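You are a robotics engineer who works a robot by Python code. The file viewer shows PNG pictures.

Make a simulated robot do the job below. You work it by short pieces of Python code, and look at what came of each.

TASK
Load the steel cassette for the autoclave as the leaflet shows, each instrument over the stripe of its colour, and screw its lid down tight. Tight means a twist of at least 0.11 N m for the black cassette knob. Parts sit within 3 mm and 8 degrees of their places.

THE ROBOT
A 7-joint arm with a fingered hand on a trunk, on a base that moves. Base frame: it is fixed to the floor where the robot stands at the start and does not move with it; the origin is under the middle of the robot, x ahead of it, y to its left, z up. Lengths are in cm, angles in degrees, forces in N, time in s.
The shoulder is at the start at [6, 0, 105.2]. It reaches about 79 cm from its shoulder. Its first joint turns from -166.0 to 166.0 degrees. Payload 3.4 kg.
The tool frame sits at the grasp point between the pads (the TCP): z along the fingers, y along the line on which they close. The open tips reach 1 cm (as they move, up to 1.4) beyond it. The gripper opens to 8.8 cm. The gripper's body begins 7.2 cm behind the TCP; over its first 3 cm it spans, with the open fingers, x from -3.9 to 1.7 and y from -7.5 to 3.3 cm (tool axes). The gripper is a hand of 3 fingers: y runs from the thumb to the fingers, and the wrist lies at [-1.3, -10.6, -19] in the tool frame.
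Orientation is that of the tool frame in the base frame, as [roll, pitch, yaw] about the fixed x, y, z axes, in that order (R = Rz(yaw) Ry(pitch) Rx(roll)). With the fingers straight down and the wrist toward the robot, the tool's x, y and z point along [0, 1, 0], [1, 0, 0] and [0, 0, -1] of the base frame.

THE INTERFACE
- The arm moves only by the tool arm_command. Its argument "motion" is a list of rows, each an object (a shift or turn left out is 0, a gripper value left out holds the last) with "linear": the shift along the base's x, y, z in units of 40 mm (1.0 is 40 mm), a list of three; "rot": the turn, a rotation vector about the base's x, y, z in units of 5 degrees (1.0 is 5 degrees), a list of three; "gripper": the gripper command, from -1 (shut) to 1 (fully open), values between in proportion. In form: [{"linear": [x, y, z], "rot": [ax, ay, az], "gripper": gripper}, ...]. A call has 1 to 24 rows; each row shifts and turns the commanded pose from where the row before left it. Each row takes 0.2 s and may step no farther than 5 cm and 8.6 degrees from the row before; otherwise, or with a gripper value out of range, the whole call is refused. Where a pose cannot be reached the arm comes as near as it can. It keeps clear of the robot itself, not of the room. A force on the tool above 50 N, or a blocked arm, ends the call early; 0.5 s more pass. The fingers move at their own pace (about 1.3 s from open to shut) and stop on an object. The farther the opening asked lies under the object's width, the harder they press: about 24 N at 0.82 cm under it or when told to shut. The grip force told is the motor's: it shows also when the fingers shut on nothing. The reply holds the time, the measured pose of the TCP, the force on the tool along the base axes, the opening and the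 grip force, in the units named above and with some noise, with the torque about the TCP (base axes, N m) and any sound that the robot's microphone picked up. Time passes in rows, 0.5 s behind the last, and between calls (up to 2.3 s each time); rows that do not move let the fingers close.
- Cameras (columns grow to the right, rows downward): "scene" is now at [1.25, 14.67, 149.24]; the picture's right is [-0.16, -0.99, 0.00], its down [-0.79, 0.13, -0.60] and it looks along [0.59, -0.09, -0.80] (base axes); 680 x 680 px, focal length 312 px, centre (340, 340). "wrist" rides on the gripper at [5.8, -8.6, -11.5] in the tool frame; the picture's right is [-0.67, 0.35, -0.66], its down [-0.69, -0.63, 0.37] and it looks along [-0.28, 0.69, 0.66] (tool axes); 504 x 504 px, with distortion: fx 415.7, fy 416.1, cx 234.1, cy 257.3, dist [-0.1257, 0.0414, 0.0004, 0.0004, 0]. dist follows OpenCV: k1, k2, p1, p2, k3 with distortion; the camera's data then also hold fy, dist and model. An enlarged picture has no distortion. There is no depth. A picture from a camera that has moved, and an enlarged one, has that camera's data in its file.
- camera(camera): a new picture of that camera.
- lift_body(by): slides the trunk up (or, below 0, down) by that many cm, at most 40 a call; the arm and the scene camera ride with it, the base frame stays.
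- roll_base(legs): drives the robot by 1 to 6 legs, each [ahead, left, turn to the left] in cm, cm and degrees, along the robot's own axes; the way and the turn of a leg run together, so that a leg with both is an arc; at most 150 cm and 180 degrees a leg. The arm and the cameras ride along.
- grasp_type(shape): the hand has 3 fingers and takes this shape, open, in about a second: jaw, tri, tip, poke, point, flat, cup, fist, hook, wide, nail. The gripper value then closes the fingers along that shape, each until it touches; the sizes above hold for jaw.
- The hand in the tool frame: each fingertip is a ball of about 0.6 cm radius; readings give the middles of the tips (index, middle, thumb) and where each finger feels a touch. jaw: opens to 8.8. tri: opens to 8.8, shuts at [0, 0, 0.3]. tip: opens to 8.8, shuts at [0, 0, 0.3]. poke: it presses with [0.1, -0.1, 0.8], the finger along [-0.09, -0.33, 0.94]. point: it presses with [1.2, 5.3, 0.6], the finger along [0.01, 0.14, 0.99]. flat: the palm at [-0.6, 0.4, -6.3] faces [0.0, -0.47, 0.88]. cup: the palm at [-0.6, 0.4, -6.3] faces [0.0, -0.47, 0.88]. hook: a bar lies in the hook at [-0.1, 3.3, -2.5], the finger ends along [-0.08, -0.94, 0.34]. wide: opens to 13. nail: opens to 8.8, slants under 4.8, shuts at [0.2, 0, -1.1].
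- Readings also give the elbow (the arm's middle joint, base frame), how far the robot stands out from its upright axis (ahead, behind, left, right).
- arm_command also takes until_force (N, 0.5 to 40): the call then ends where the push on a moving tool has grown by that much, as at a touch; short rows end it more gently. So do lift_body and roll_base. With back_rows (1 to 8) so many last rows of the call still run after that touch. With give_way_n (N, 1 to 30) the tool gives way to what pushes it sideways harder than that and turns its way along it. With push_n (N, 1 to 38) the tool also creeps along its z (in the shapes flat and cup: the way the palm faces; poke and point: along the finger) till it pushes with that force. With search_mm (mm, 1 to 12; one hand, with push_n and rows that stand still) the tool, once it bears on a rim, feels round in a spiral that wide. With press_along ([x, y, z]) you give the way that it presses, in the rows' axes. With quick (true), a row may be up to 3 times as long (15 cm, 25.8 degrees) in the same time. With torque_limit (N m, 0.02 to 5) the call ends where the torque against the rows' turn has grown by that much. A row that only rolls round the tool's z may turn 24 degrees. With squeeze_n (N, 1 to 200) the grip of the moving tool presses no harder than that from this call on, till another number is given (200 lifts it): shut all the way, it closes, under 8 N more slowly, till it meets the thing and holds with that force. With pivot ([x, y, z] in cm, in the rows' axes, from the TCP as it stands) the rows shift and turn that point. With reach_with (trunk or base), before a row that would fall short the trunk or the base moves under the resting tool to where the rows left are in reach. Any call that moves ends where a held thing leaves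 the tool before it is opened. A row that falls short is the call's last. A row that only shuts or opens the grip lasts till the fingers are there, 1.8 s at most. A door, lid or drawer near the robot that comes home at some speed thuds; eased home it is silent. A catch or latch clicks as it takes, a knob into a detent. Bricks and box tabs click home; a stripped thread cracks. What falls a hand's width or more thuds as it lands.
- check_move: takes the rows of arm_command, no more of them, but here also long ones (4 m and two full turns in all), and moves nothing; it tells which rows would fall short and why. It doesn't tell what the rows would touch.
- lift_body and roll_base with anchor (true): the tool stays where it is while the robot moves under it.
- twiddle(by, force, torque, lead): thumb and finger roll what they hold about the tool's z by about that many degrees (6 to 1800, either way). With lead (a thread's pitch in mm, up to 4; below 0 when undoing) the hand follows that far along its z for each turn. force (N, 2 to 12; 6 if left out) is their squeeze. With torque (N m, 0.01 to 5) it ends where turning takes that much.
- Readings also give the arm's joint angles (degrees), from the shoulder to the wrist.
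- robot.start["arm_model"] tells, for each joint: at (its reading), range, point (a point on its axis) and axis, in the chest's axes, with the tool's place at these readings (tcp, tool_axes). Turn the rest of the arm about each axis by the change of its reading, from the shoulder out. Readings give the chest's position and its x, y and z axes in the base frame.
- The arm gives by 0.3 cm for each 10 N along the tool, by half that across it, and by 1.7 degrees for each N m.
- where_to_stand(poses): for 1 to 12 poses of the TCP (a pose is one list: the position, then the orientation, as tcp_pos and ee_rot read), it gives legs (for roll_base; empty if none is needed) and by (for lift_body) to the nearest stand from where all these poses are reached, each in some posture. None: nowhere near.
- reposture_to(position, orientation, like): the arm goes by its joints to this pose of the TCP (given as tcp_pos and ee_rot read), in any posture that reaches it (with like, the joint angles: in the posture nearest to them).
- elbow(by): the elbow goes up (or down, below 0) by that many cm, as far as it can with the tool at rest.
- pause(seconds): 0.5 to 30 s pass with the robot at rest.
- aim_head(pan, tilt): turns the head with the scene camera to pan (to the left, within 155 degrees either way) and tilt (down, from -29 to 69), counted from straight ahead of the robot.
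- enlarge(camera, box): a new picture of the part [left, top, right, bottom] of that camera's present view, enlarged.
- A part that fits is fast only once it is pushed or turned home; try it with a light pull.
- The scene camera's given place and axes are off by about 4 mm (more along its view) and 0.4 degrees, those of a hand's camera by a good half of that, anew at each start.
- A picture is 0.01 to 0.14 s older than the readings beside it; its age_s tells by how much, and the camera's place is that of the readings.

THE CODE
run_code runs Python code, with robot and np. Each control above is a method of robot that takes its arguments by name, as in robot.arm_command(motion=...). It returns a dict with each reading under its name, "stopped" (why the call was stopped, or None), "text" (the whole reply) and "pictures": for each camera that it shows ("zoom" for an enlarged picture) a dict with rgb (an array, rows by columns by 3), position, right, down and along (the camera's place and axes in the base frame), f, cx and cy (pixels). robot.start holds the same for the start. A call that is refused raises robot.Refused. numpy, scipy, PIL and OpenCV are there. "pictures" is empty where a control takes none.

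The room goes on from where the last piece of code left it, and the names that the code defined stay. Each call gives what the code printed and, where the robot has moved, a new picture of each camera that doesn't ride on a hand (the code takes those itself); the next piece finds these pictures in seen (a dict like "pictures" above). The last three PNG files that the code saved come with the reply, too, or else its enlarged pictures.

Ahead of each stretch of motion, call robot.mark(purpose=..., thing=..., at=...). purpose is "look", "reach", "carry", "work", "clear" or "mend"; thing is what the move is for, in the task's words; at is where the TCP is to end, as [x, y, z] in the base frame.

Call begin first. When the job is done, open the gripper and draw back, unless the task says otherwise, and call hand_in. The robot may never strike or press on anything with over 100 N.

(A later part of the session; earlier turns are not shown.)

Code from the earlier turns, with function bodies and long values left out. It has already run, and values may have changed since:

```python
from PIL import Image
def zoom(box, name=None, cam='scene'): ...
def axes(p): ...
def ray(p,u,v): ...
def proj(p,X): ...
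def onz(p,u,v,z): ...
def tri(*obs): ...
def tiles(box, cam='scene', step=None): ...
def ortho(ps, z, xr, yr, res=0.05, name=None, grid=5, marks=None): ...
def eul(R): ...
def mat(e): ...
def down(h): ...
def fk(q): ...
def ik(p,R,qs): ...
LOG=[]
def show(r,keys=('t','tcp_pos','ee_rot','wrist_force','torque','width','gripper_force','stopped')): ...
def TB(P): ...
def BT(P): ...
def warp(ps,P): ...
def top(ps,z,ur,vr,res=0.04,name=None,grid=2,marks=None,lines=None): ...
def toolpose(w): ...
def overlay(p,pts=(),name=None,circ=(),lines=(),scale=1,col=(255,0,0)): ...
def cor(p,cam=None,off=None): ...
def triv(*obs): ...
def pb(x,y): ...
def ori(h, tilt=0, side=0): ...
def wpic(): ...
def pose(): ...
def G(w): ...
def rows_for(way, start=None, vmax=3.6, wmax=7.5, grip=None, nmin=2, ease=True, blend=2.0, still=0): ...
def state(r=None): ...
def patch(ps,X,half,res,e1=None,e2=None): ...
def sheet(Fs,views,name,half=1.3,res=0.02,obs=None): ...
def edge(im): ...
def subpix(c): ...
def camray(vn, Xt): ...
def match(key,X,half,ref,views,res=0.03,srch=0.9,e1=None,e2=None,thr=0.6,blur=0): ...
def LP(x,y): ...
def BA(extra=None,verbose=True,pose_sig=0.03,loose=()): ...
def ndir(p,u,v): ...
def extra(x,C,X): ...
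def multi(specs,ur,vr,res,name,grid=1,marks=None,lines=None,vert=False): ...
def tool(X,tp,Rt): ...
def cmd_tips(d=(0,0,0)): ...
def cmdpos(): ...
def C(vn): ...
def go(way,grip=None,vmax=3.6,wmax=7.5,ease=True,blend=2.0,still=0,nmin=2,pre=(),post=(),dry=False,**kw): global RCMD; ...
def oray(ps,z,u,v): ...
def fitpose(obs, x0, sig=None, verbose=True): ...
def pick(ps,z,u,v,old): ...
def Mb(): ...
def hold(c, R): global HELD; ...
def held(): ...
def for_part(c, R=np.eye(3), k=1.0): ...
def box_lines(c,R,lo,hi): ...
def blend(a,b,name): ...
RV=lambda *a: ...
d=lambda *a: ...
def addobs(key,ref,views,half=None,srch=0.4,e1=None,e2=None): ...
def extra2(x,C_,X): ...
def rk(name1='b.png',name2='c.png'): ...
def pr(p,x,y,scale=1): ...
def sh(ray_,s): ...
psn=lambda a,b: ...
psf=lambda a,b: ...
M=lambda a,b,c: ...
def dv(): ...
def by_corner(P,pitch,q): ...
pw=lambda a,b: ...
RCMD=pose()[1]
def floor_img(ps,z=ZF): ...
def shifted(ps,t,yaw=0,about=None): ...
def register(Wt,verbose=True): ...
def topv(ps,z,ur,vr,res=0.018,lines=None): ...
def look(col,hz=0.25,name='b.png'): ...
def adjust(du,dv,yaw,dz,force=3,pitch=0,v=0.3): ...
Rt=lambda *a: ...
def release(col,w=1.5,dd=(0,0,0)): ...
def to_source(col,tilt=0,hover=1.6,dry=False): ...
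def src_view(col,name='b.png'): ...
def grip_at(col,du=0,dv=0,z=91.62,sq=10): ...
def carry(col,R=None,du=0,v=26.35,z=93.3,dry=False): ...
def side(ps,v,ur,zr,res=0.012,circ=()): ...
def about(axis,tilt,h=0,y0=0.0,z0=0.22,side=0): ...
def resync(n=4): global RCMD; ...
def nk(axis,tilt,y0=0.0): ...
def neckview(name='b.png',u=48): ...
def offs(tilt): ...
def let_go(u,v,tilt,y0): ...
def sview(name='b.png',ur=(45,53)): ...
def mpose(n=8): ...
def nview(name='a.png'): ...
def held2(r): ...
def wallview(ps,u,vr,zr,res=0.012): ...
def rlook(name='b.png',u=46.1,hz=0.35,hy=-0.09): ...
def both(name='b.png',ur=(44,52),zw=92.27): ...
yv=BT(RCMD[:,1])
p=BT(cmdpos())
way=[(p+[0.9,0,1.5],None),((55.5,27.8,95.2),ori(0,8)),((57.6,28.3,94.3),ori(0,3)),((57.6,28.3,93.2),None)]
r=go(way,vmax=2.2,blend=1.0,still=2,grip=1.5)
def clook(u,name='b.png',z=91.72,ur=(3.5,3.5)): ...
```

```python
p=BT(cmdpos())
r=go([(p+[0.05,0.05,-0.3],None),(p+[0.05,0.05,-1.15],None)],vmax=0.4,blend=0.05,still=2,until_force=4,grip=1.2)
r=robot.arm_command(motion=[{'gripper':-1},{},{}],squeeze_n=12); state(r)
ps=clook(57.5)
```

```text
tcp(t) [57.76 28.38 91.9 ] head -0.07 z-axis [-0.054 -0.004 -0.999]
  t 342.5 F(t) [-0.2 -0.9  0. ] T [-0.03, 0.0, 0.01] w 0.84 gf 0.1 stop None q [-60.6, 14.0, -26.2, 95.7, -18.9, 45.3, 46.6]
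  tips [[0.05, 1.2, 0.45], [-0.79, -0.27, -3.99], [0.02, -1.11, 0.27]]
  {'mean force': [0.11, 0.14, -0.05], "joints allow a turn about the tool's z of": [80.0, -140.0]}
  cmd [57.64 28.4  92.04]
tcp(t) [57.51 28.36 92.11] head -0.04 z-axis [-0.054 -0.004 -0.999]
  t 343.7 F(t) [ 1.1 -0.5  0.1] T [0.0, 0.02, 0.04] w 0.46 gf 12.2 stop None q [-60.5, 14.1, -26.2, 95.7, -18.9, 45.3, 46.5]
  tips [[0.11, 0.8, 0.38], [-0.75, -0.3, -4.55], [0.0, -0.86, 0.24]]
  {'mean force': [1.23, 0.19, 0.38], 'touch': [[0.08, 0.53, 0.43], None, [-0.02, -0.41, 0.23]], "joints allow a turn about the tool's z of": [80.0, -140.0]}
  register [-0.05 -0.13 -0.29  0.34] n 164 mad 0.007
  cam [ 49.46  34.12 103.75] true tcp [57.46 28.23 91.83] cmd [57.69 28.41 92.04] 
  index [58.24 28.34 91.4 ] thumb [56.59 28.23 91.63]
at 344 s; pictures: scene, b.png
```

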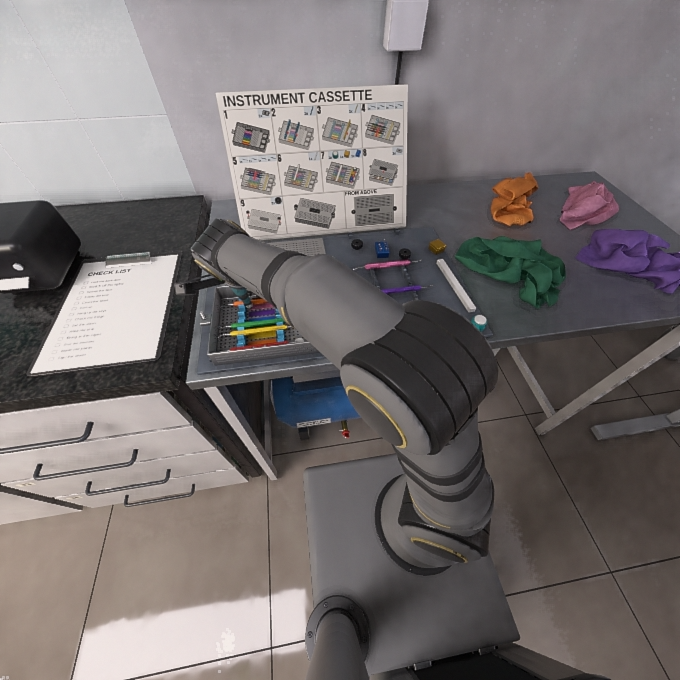

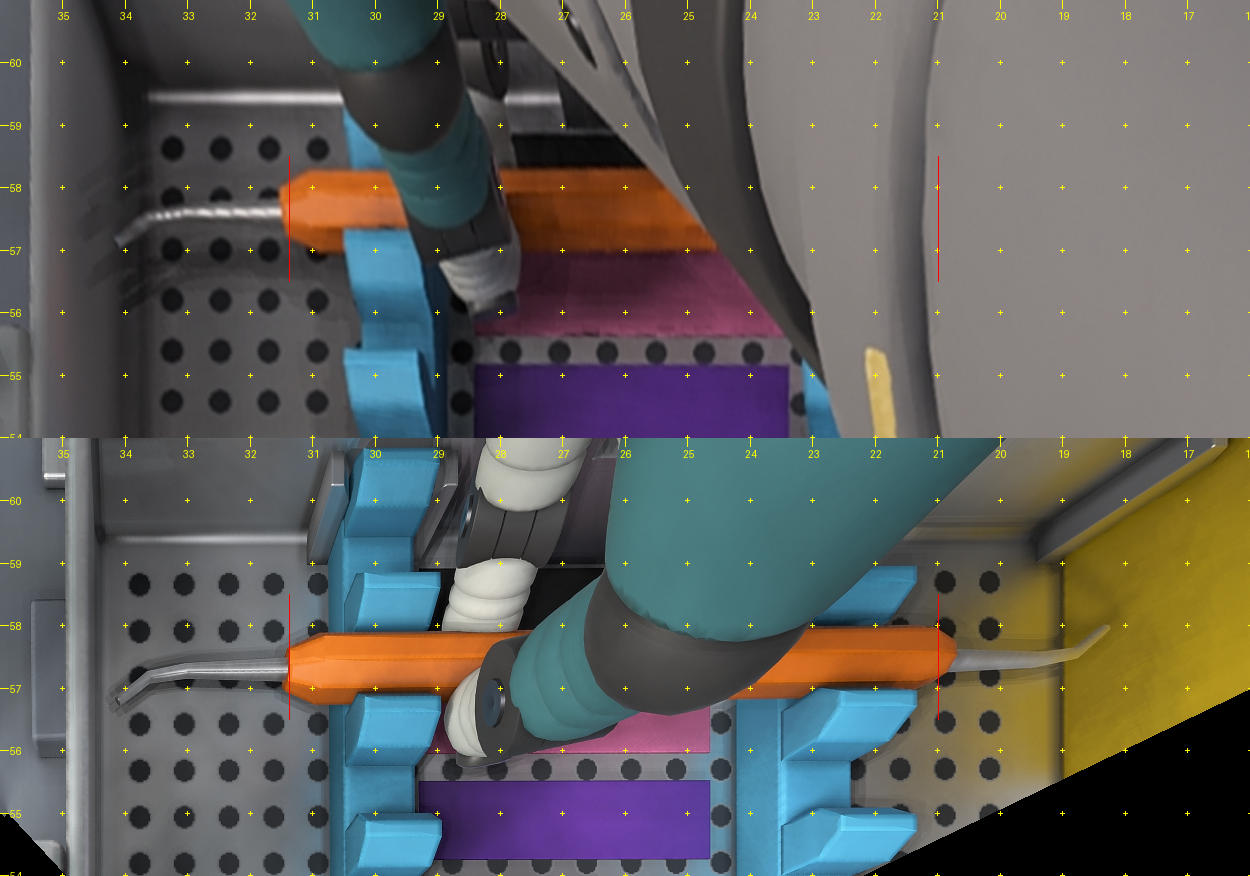

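```python
robot.mark(purpose='carry', thing='orange instrument', at=list(TB([48.0,28.15,92.5])))
p=BT(cmdpos())
way=[(p+[0.08,0,0.25],None),(p+[0.08,-0.05,1.0],None),((56.5,28.3,94.6),None),((49.0,28.3,94.6),Rt(3,0,0)@ori(0,3)),((48.2,28.3,93.6),None)]
r=go(way,vmax=1.5,blend=0.7,still=2)
ps=clook(48.0,z=93.1)
```

```text
tcp(t) [48.13 28.26 93.7 ] head 0.16 z-axis [-0.056  0.048 -0.997]
  t 346.4 F(t) [-0.  -0.7 -0.8] T [0.02, 0.02, 0.03] w 0.46 gf 11.9 stop None q [-67.8, -4.8, -20.2, 113.1, -32.1, 49.8, 64.4]
  tips [[0.11, 0.8, 0.38], [-0.68, -0.19, -4.86], [-0.01, -0.85, 0.19]]
  {'mean force': [0.06, -0.22, -0.19], 'touch': [[0.06, 0.51, 0.31], None, [-0.02, -0.5, 0.23]], "joints allow a turn about the tool's z of": [100.0, -170.0]}
  cmd [48.14 28.28 93.62]
  register: too few matches 0
  cam [ 40.19  33.52 105.93] true tcp [48.13 28.26 93.7 ] cmd [48.14 28.28 93.62] 
  index [48.9  28.39 93.28] thumb [47.27 28.25 93.56]
at 346 s; pictures: scene, b.png
```

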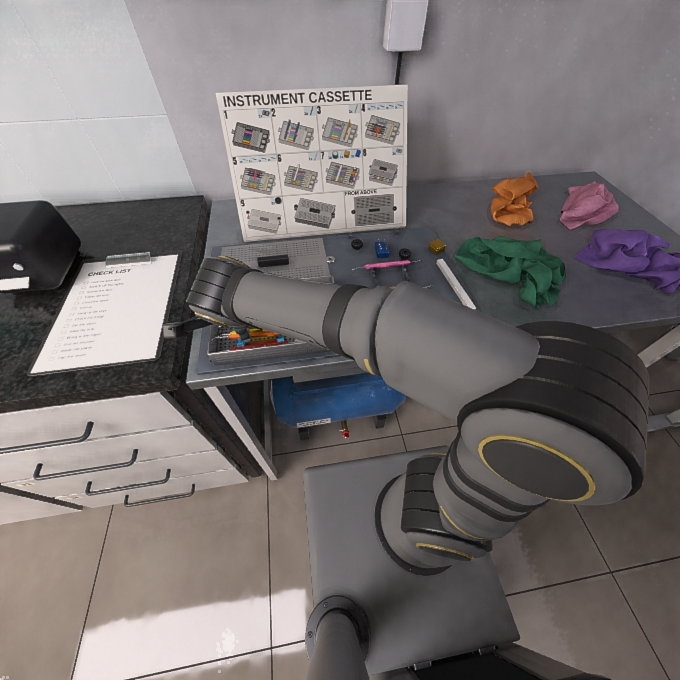

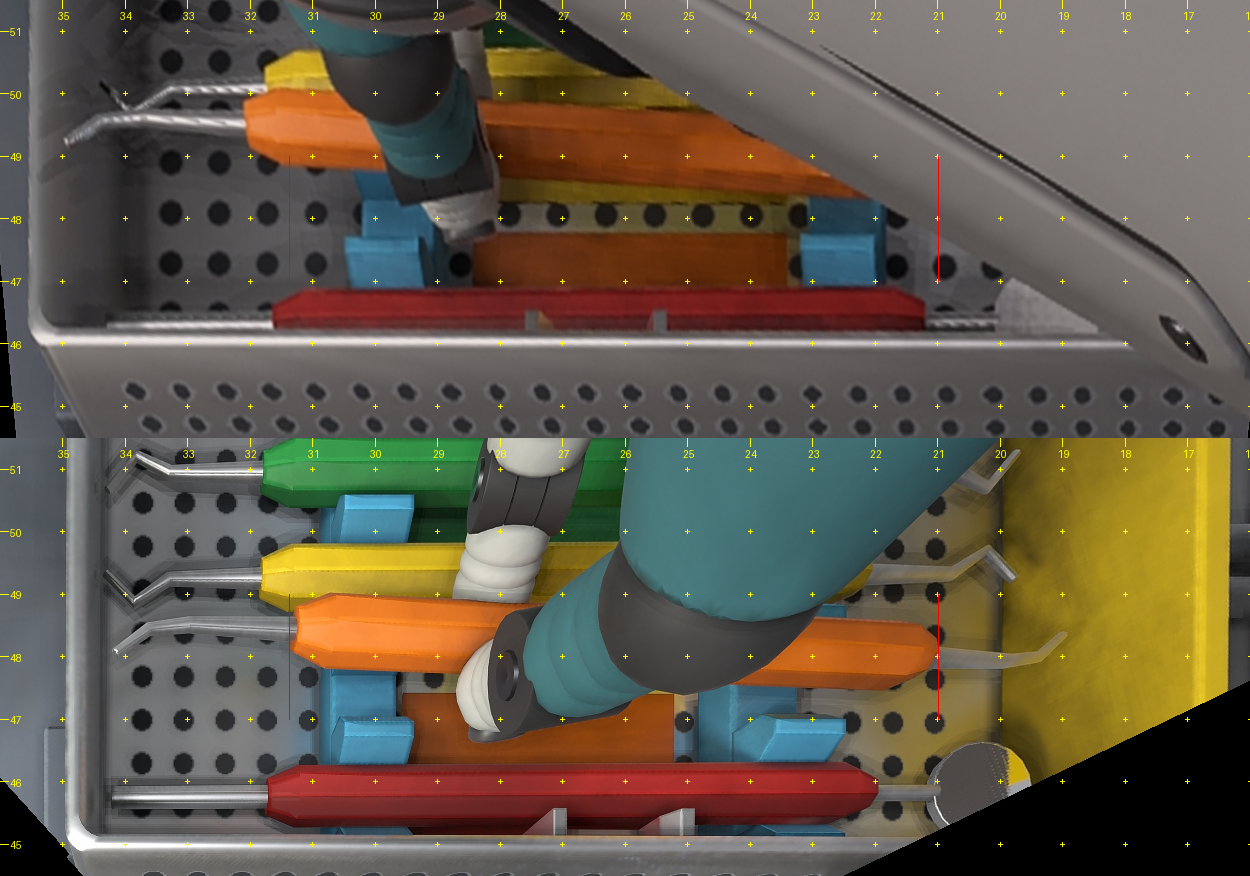

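```python
r=adjust(0.1,-0.08,0.8,-1.15,force=2.5,pitch=1.8,v=0.25)
ps=clook(48.0,z=92.2)
```

```text
tcp(t) [48.25 28.12 92.51] head 0.89 z-axis [-0.052  0.08  -0.995]
  t 348.1 F(t) [-0.8 -0.3 -1.5] T [0.01, 0.01, -0.04] w 0.46 gf 12.0 stop None q [-67.1, -5.5, -20.5, 116.2, -32.5, 45.4, 65.2]
  tips [[0.11, 0.8, 0.38], [-0.68, -0.19, -4.86], [-0.01, -0.85, 0.19]]
  {'touch': [[0.06, 0.54, 0.22], None, [-0.03, -0.45, 0.18]], "joints allow a turn about the tool's z of": [110.0, -150.0]}
  cmd [48.25 28.19 92.47]
  register [-0.21 -0.03 -0.17  0.14] n 51 mad 0.006
  cam [ 39.97  32.83 104.69] true tcp [48.04 28.09 92.34] cmd [48.25 28.19 92.47] 
  index [48.82 28.24 91.93] thumb [47.18 28.08 92.19]
at 348 s; pictures: scene, b.png
```

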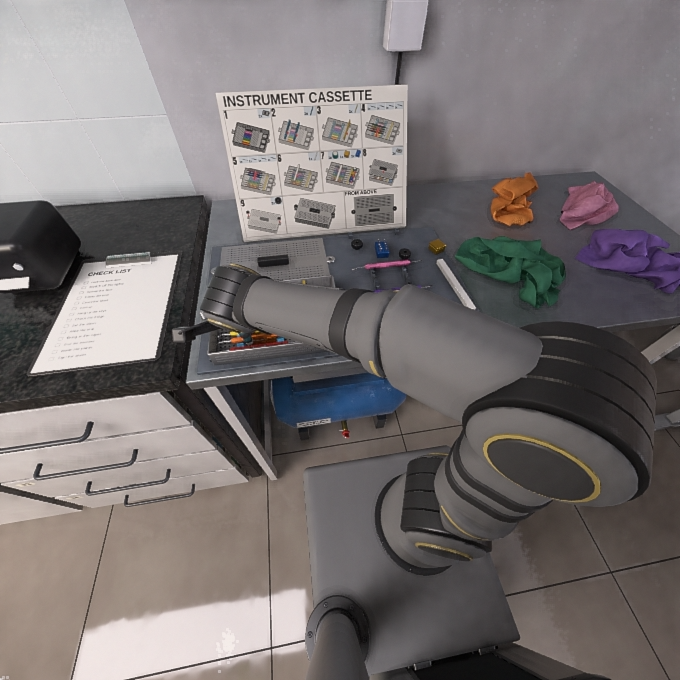

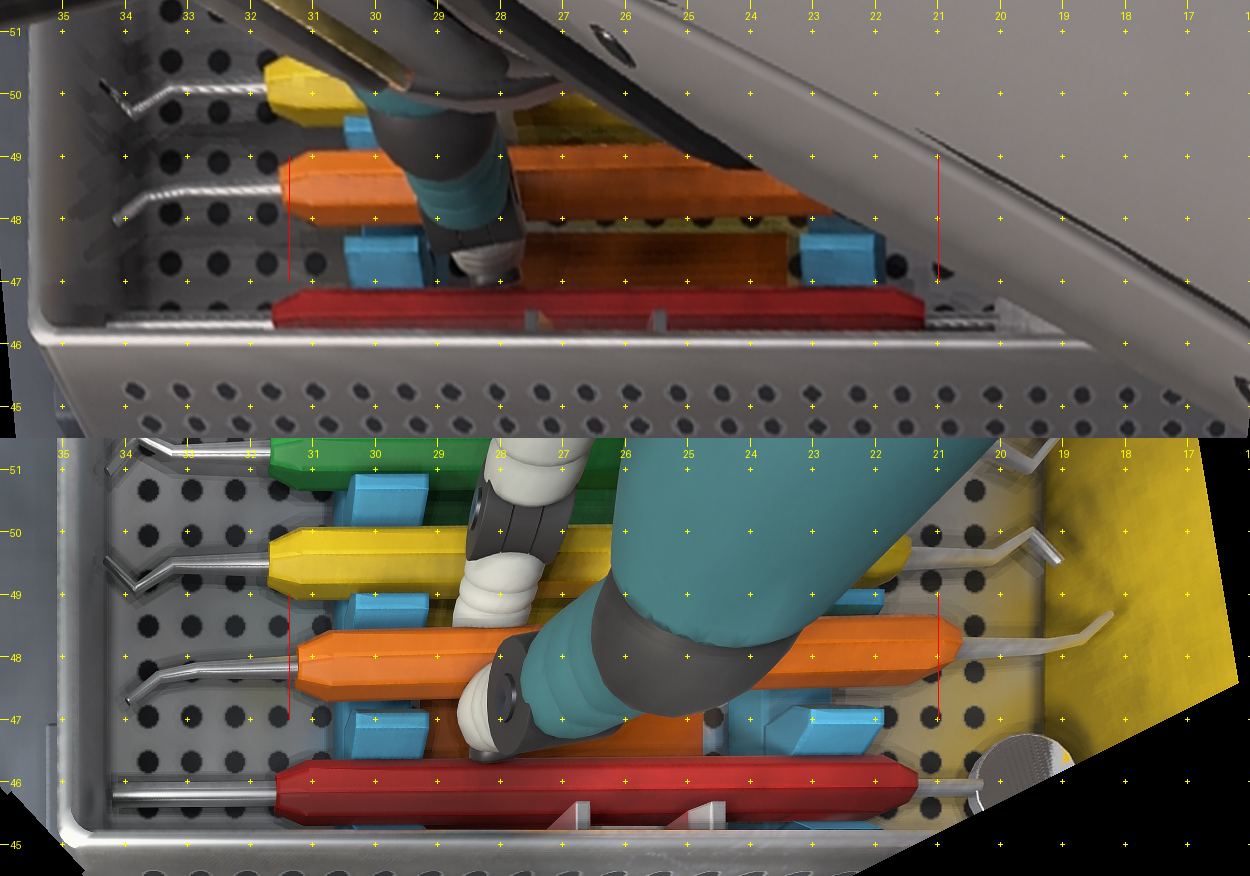

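```python
p=BT(cmdpos())
r=go([(p+[0.02,0.03,0],Rt(0.5,0,-1.4)@RCMD),(p+[0.02,0.05,-0.06],Rt(4.2,0,-1.4)@RCMD)],vmax=0.2,wmax=1.5,ease=False,blend=0.01,still=3)
ps=clook(48.0,z=91.72)
```

```text
tcp(t) [48.2  28.24 92.33] head -0.01 z-axis [-0.053  0.154 -0.987]
  t 349.7 F(t) [-0.3  0.3  0.3] T [-0.03, 0.04, 0.01] w 0.46 gf 11.9 stop None q [-66.4, -7.1, -21.1, 118.3, -31.1, 41.9, 66.4]
  tips [[0.11, 0.8, 0.38], [-0.68, -0.19, -4.86], [-0.01, -0.85, 0.19]]
  {'mean force': [-0.2, 0.04, 0.06], 'touch': [[0.13, 0.47, 0.38], None, [0.01, -0.46, 0.18]], "joints allow a turn about the tool's z of": [120.0, -160.0]}
  cmd [48.25 28.25 92.41]
  register [-0.16 -0.03 -0.11  0.32] n 197 mad 0.007
  cam [ 40.09  32.15 104.92] true tcp [48.04 28.2  92.22] cmd [48.25 28.25 92.41] 
  index [48.82 28.37 91.82] thumb [47.19 28.22 92.07]
at 350 s; pictures: scene, b.png
```

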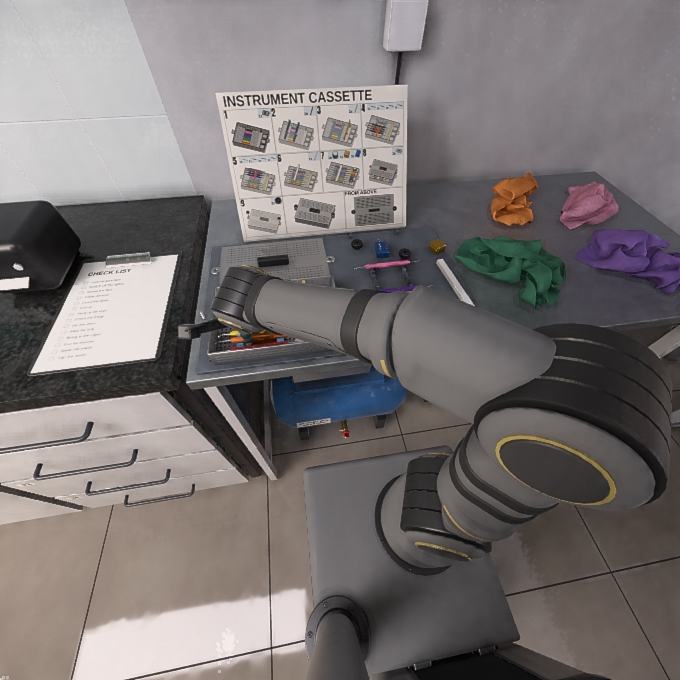

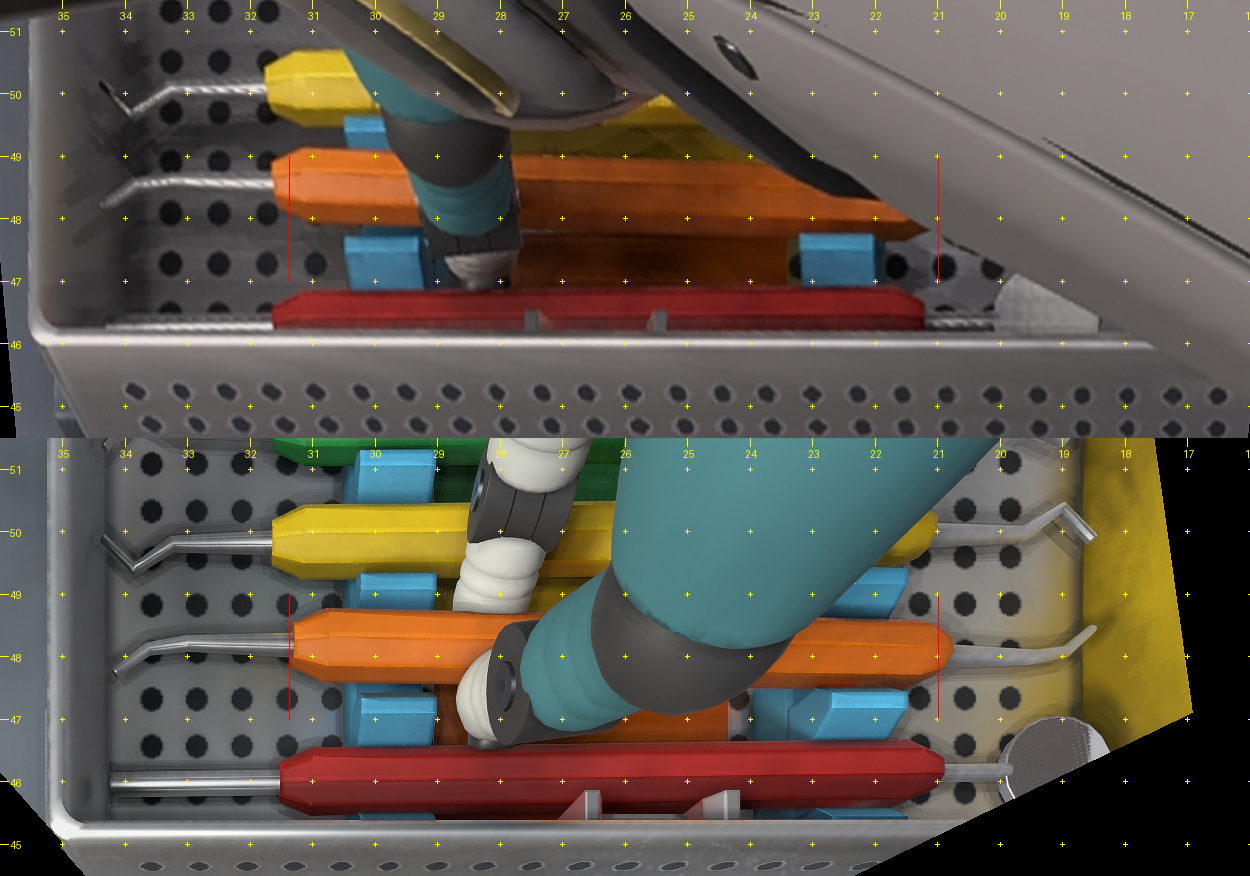

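```python
robot.mark(purpose='clear', thing='orange instrument', at=list(TB([48.2,28.2,94.5])))
r=robot.arm_command(motion=[{'linear':d(0,0,-0.06)},{'gripper':G(1.25)},{},{}]); state(r)
ps=clook(48.0,z=91.72)
```

```text
tcp(t) [48.24 28.19 92.29] head -0.02 z-axis [-0.054  0.154 -0.987]
  t 351.7 F(t) [ 0.2 -0.8  0.7] T [0.0, 0.0, -0.02] w 1.22 gf 3.8 stop None q [-66.4, -7.1, -21.1, 118.4, -31.1, 41.8, 66.3]
  tips [[0.07, 0.78, 0.21], [-0.79, -0.27, -4.47], [0.1, -0.97, 0.16]]
  {'mean force': [-0.29, 0.02, 1.1], 'touch': [[0.08, 0.39, 0.17], None, [0.08, -0.58, 0.16]], "joints allow a turn about the tool's z of": [120.0, -160.0]}
  register [-0.16 -0.03 -0.12  0.37] n 201 mad 0.007
  cam [ 40.13  32.08 104.89] true tcp [48.08 28.15 92.18] cmd [48.26 28.26 92.35] 
  index [48.85 28.25 91.94] thumb [47.11 28.28 92.09]
at 352 s; pictures: scene, b.png
```

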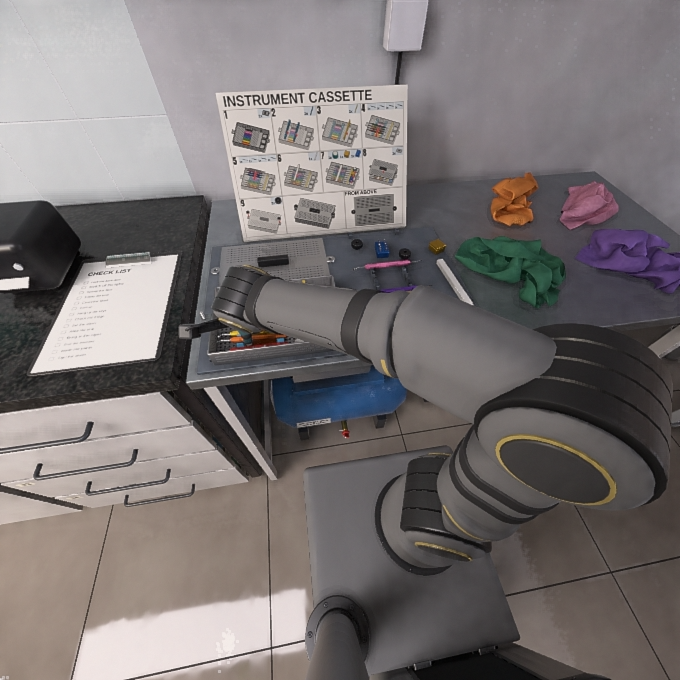

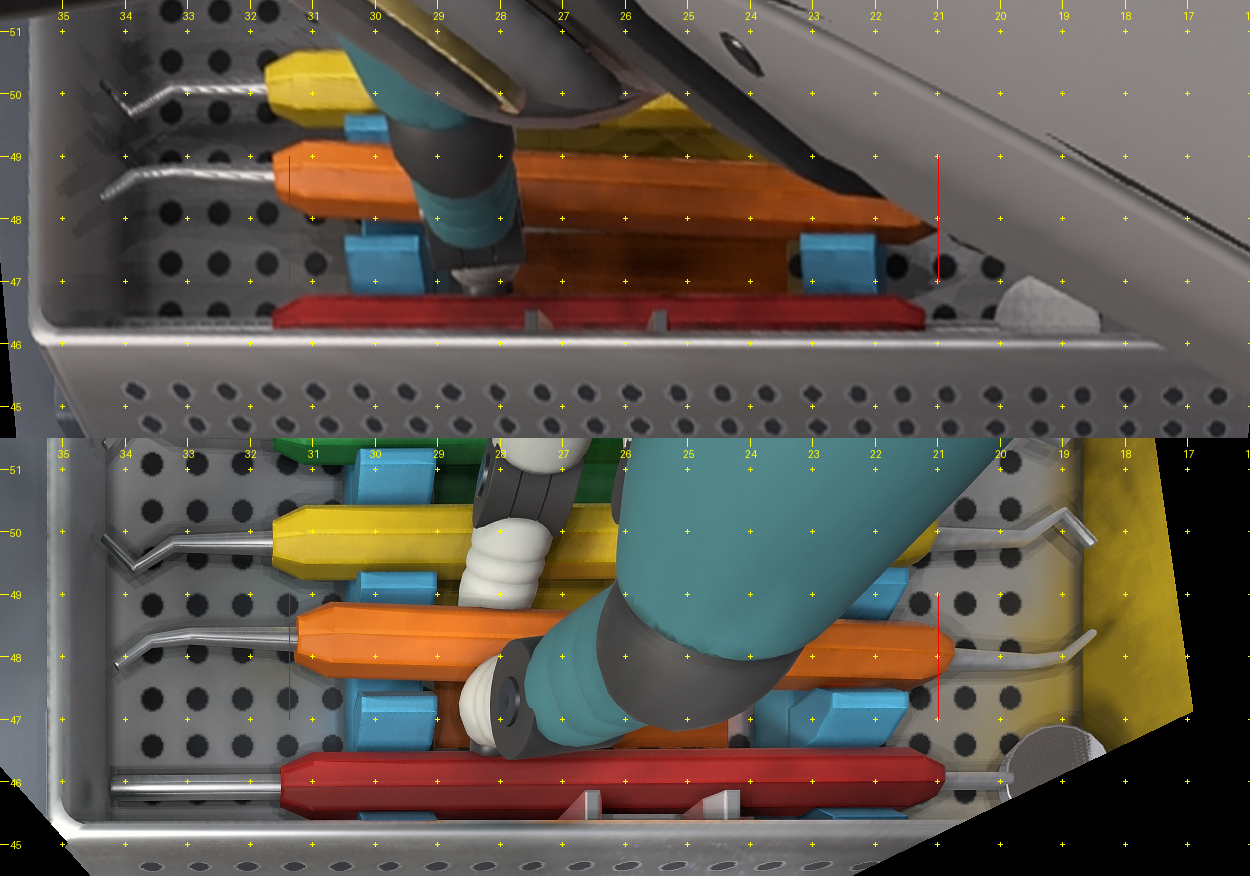

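```python
r=robot.arm_command(motion=[{'gripper':G(1.8),'linear':d(0,0,-0.05)},{},{}]); state(r)
ps=clook(48.0,z=91.72)
```

```text
tcp(t) [48.22 28.27 92.31] head 0.04 z-axis [-0.054  0.155 -0.987]
  t 353.5 F(t) [-0.2  0.1  3.4] T [0.01, 0.06, 0.05] w 1.77 gf 0.1 stop None q [-66.4, -7.0, -21.1, 118.2, -31.0, 41.8, 66.3]
  tips [[0.04, 0.92, 0.16], [-0.79, -0.27, -4.47], [0.1, -1.13, 0.12]]
  {'mean force': [0.57, -0.38, 2.11], 'touch': [[0.32, 1.39, 0.35], None, [0.07, -1.41, 0.5]], "joints allow a turn about the tool's z of": [120.0, -160.0]}
  register [-0.16 -0.04 -0.12  0.35] n 213 mad 0.008
  cam [ 40.11  32.15 104.9 ] true tcp [48.07 28.23 92.19] cmd [48.27 28.3  92.31] 
  index [48.98 28.3  91.99] thumb [46.93 28.35 92.15]
at 354 s; pictures: scene, b.png
```

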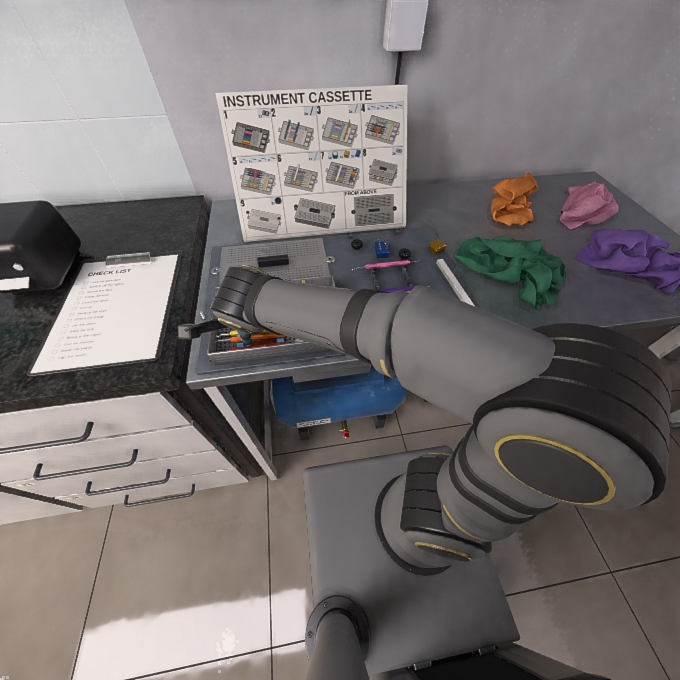

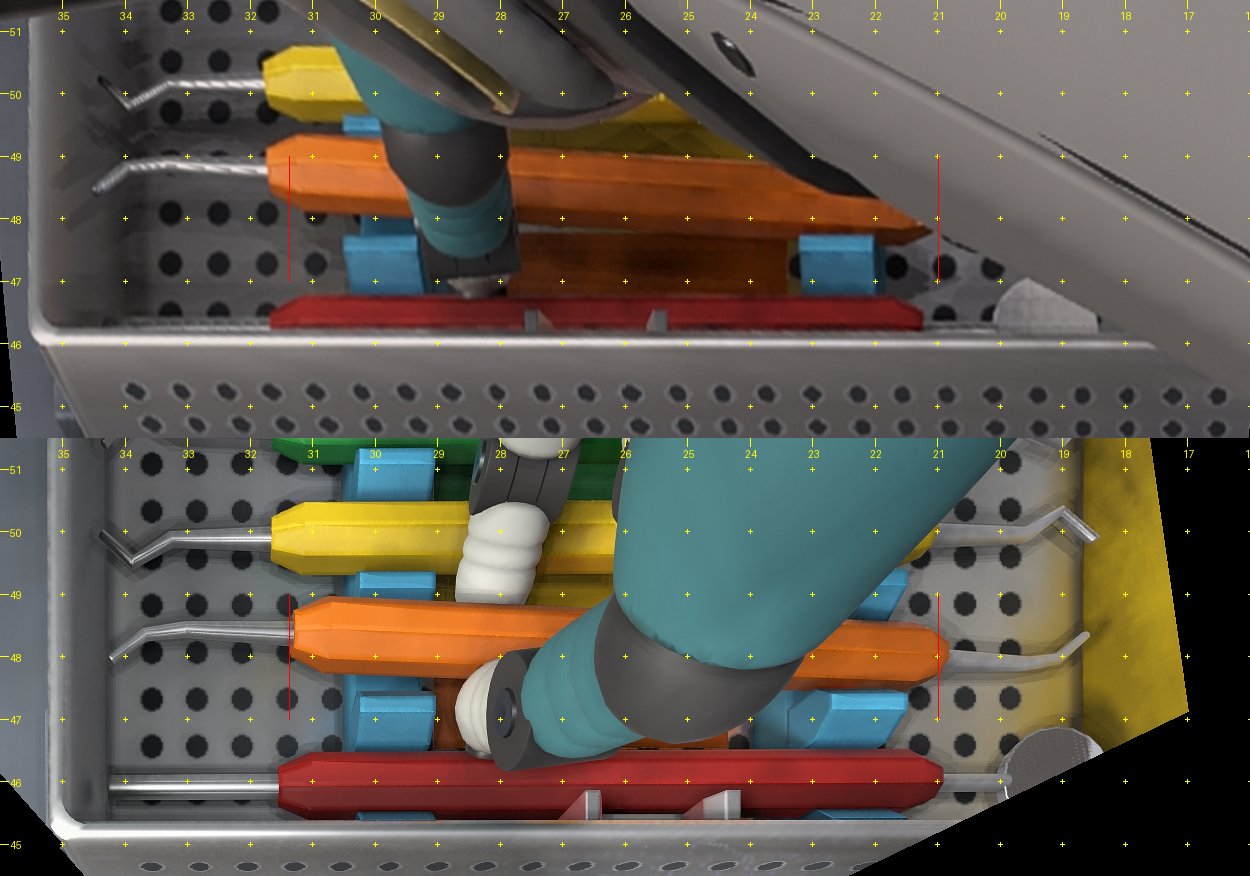

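```python
r=robot.arm_command(motion=[{'linear':d(-0.1,0,0.08)},{'linear':d(-0.02,0,0.15)},{'linear':d(0,0,0.2)},{'linear':d(0,0,0.3)},{'linear':d(0,0,0.4)}]); state(r)
ps=clook(48.0,z=91.72)
```

```text
tcp(t) [48.12 28.2  93.24] head -0.09 z-axis [-0.053  0.154 -0.987]
  t 355.3 F(t) [-0.2  1.5  0. ] T [0.0, -0.01, -0.01] w 1.96 gf 0.1 stop None q [-66.4, -7.8, -20.8, 117.1, -30.5, 43.7, 65.5]
  tips [[0.02, 1.54, 0.46], [-0.79, -0.27, -4.47], [0.0, -1.45, 0.24]]
  {"joints allow a turn about the tool's z of": [120.0, -160.0]}
  register [-0.17  0.02 -0.03  0.43] n 191 mad 0.007
  cam [ 39.99  32.14 105.91] true tcp [47.95 28.22 93.2 ] cmd [48.19 28.28 93.48] 
  index [49.46 28.31 92.67] thumb [46.49 28.26 93.04]
at 355 s; pictures: scene, b.png
```

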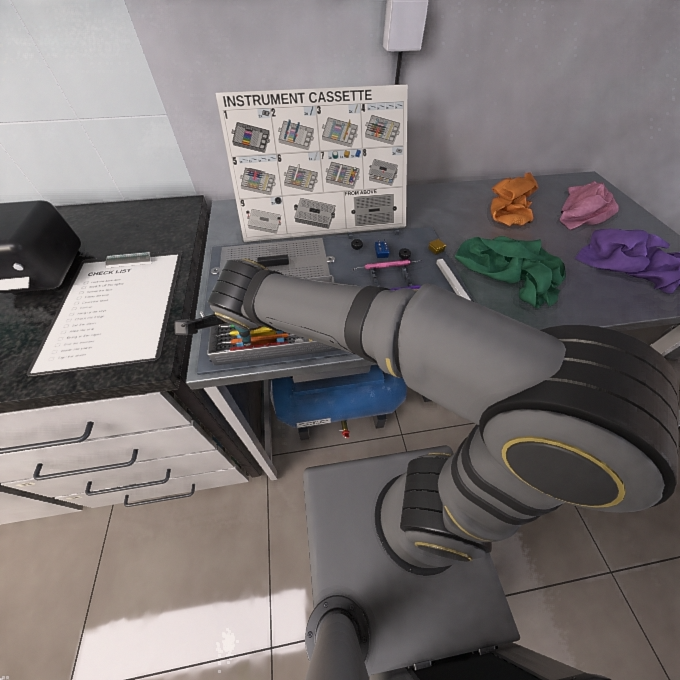

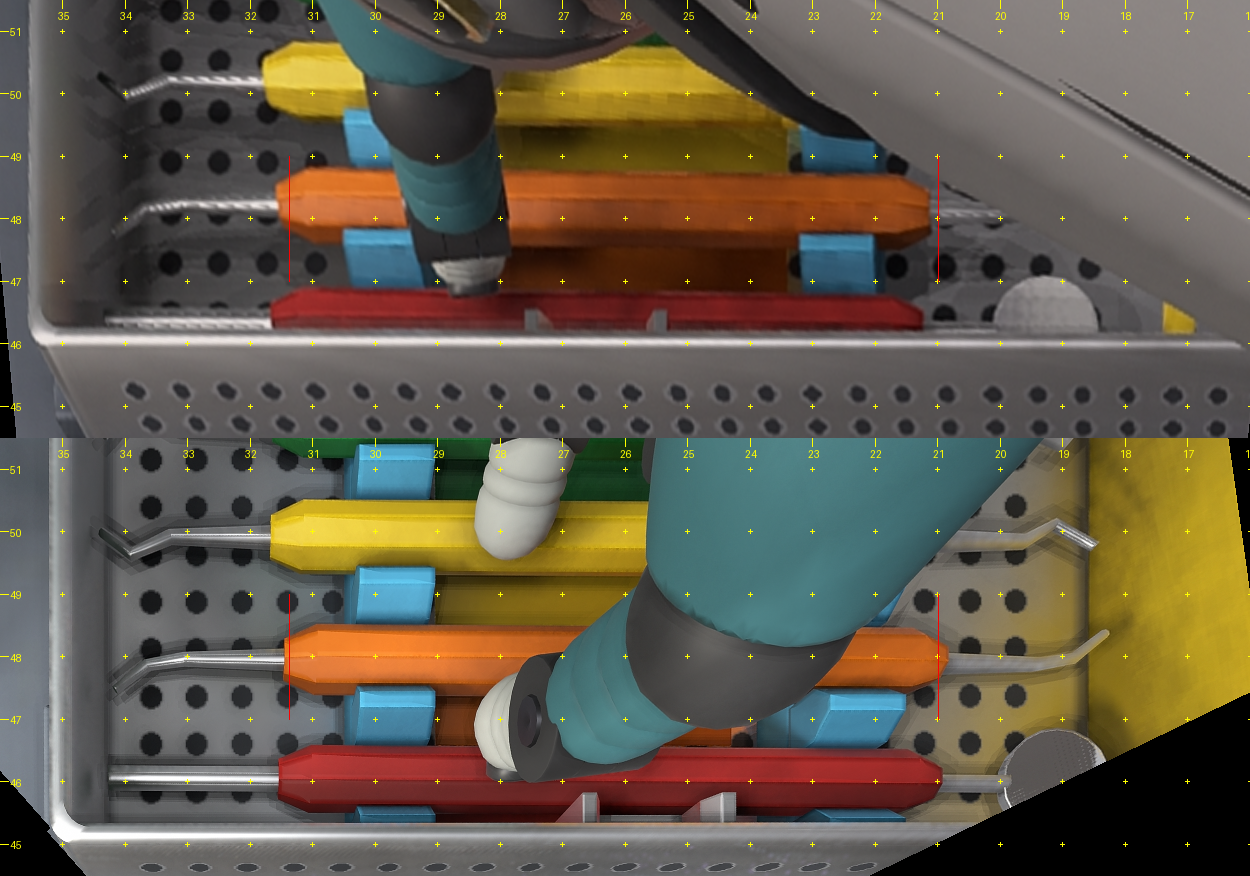

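```python
robot.mark(purpose='mend', thing='yellow instrument', at=list(TB([47.8,28.2,93.1])))
r=robot.arm_command(motion=[{'linear':d(-0.06,0,-0.12)},{'linear':d(-0.12,0,-0.08)},{},{}]); state(r)
ps=clook(48.5,z=91.72,ur=(3.5,4.5))
```

```text
tcp(t) [48.05 28.2  93.16] head 0.03 z-axis [-0.054  0.154 -0.987]
  t 356.2 F(t) [-0.9  0.3 -0.5] T [-0.04, 0.01, -0.01] w 2.03 gf 0.1 stop None q [-66.3, -8.0, -20.6, 117.6, -30.8, 43.5, 65.8]
  tips [[-0.03, 1.46, 0.25], [-0.75, -0.23, -4.01], [-0.01, -1.54, 0.17]]
  {'mean force': [0.48, 0.18, 0.11], "joints allow a turn about the tool's z of": [120.0, -160.0]}
  register [-0.18 -0.03 -0.12  0.32] n 195 mad 0.008
  cam [ 39.92  32.09 105.76] true tcp [47.87 28.16 93.05] cmd [47.94 28.29 93.21] 
  index [49.31 28.17 92.72] thumb [46.32 28.18 92.96]
at 356 s; pictures: scene, b.png
```

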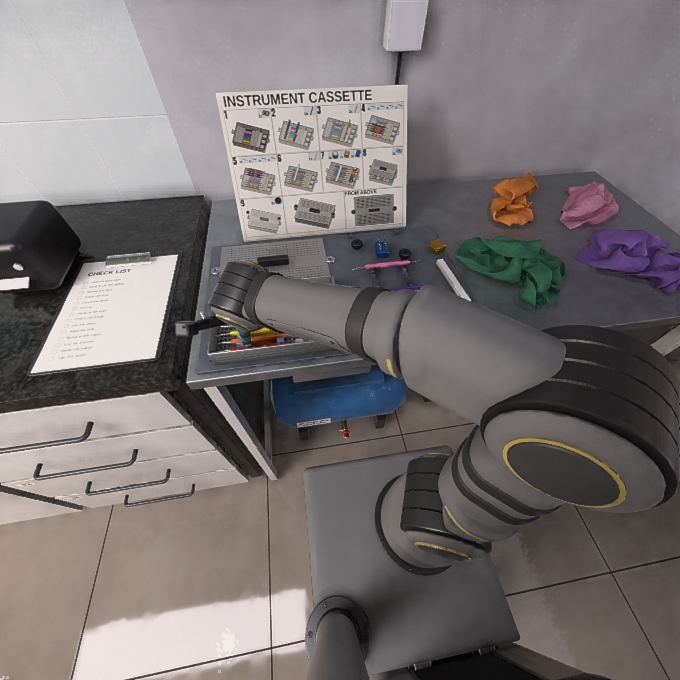

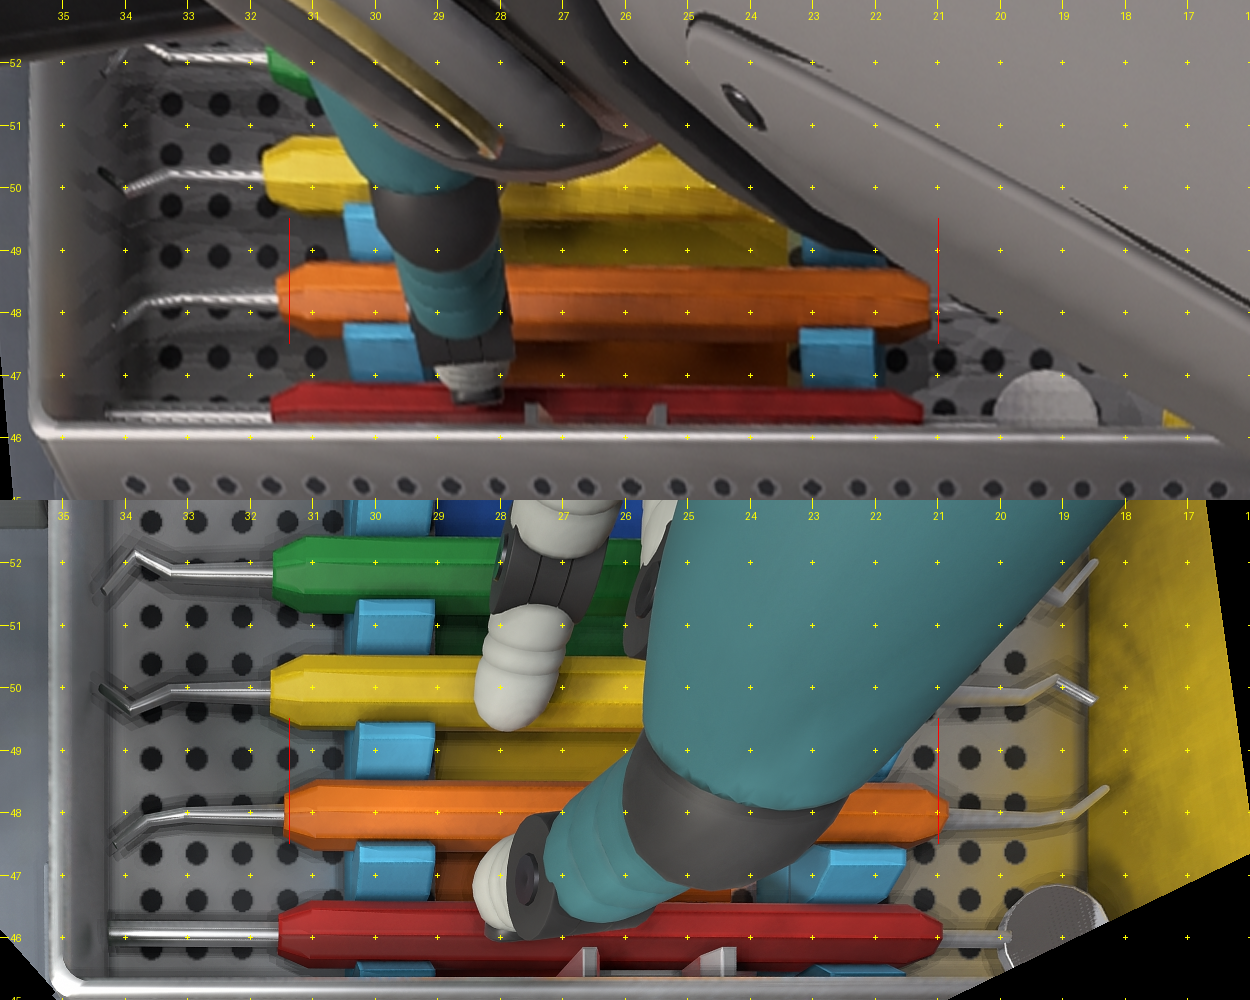

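```python
p=BT(cmdpos())
r=go([(p+[0.2,0,0.25],None),(p+[1.05,0,0.3],None),(p+[1.05,0,0.1],None)],vmax=0.5,blend=0.1,ease=False)
r=go([(p+[0.95,0,-0.1],None),(p+[0.7,0,-0.25],None)],vmax=0.12,blend=0.01,ease=False,until_force=4,still=2)
ps=clook(48.5,z=91.72,ur=(3.5,4.5))
```

```text
tcp(t) [48.93 28.51 93.42] head 0.10 z-axis [-0.054  0.153 -0.987]
  t 357.2 F(t) [0.3 0.3 0. ] T [-0.01, 0.0, -0.02] w 2.03 gf 0.0 stop None q [-65.9, -6.4, -21.5, 115.7, -29.2, 43.1, 63.7]
  tips [[-0.03, 1.46, 0.25], [-0.75, -0.23, -4.01], [-0.01, -1.54, 0.17]]
  {"joints allow a turn about the tool's z of": [110.0, -150.0]}
  cmd [48.99 28.29 93.31]
tcp(t) [48.81 28.26 93.08] head 0.04 z-axis [-0.053  0.155 -0.986]
  t 359.4 F(t) [1.9 0.6 1.8] T [0.01, -0.05, -0.02] w 1.74 gf 0.1 stop stopped in row 7: the force on the tool changed by as much as was asked; the commanded pose now lies on the row's line, as far along as the tool got q [-65.8, -6.8, -21.3, 116.5, -29.9, 42.8, 64.3]
  tips [[0.0, 1.51, 0.49], [-0.75, -0.23, -4.01], [-0.01, -1.54, 0.17]]
  {'mean force': [1.2, 0.18, 3.6], 'touch': [[-0.48, 1.66, 0.81], None, None], "joints allow a turn about the tool's z of": [120.0, -160.0], 'stopped in row 7': "the force on the tool changed by as much as was asked; the commanded pose now lies on the row's line, as far along as the tool got"}
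  cmd [48.74 28.3  93.15]
  register [-0.21 -0.12 -0.07  0.36] n 195 mad 0.008
  cam [ 40.64  32.05 105.72] true tcp [48.61 28.14 93.02] cmd [48.74 28.3  93.15] 
  index [50.09 28.22 92.45] thumb [47.06 28.16 92.93]
at 359 s; pictures: scene, b.png
```

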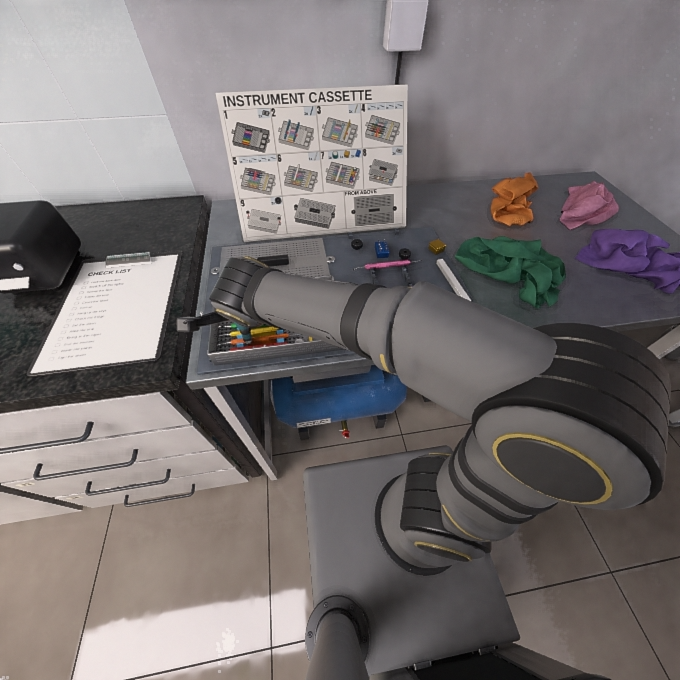

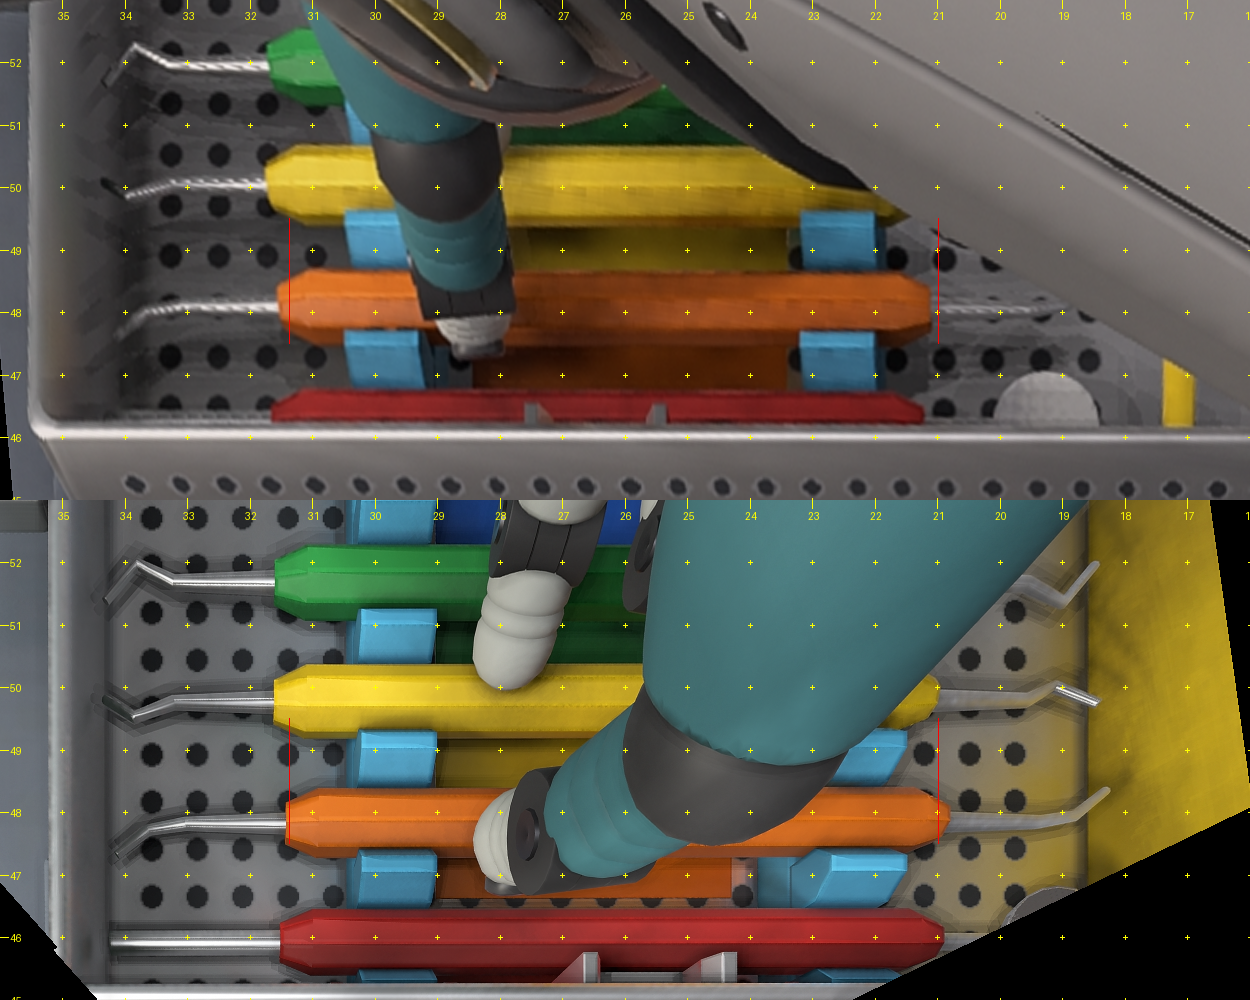

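```python
r=robot.arm_command(motion=[{'linear':d(-0.15,0,0.07)},{'linear':d(-0.17,0,0.03)},{'linear':d(-0.17,0,0)},{},{}]); state(r)
ps=clook(48.5,z=91.72,ur=(3.5,4.5))
```

```text
tcp(t) [48.29 28.27 93.28] head -0.13 z-axis [-0.052  0.154 -0.987]
  t 360.6 F(t) [-0.1  0.1 -0.4] T [-0.02, 0.0, 0.01] w 1.83 gf 0.0 stop None q [-65.9, -7.5, -20.7, 116.9, -30.2, 43.4, 65.0]
  tips [[0.01, 1.39, 0.32], [-0.75, -0.23, -4.01], [-0.01, -1.54, 0.17]]
  {'mean force': [0.12, -0.2, -0.11], "joints allow a turn about the tool's z of": [120.0, -160.0]}
  register [-0.12 -0.09 -0.2   0.5 ] n 197 mad 0.006
  cam [ 40.2   32.1  105.78] true tcp [48.17 28.19 93.08] cmd [48.24 28.3  93.23] 
  index [49.54 28.24 92.69] thumb [46.62 28.21 92.99]
at 361 s; pictures: scene, b.png
```

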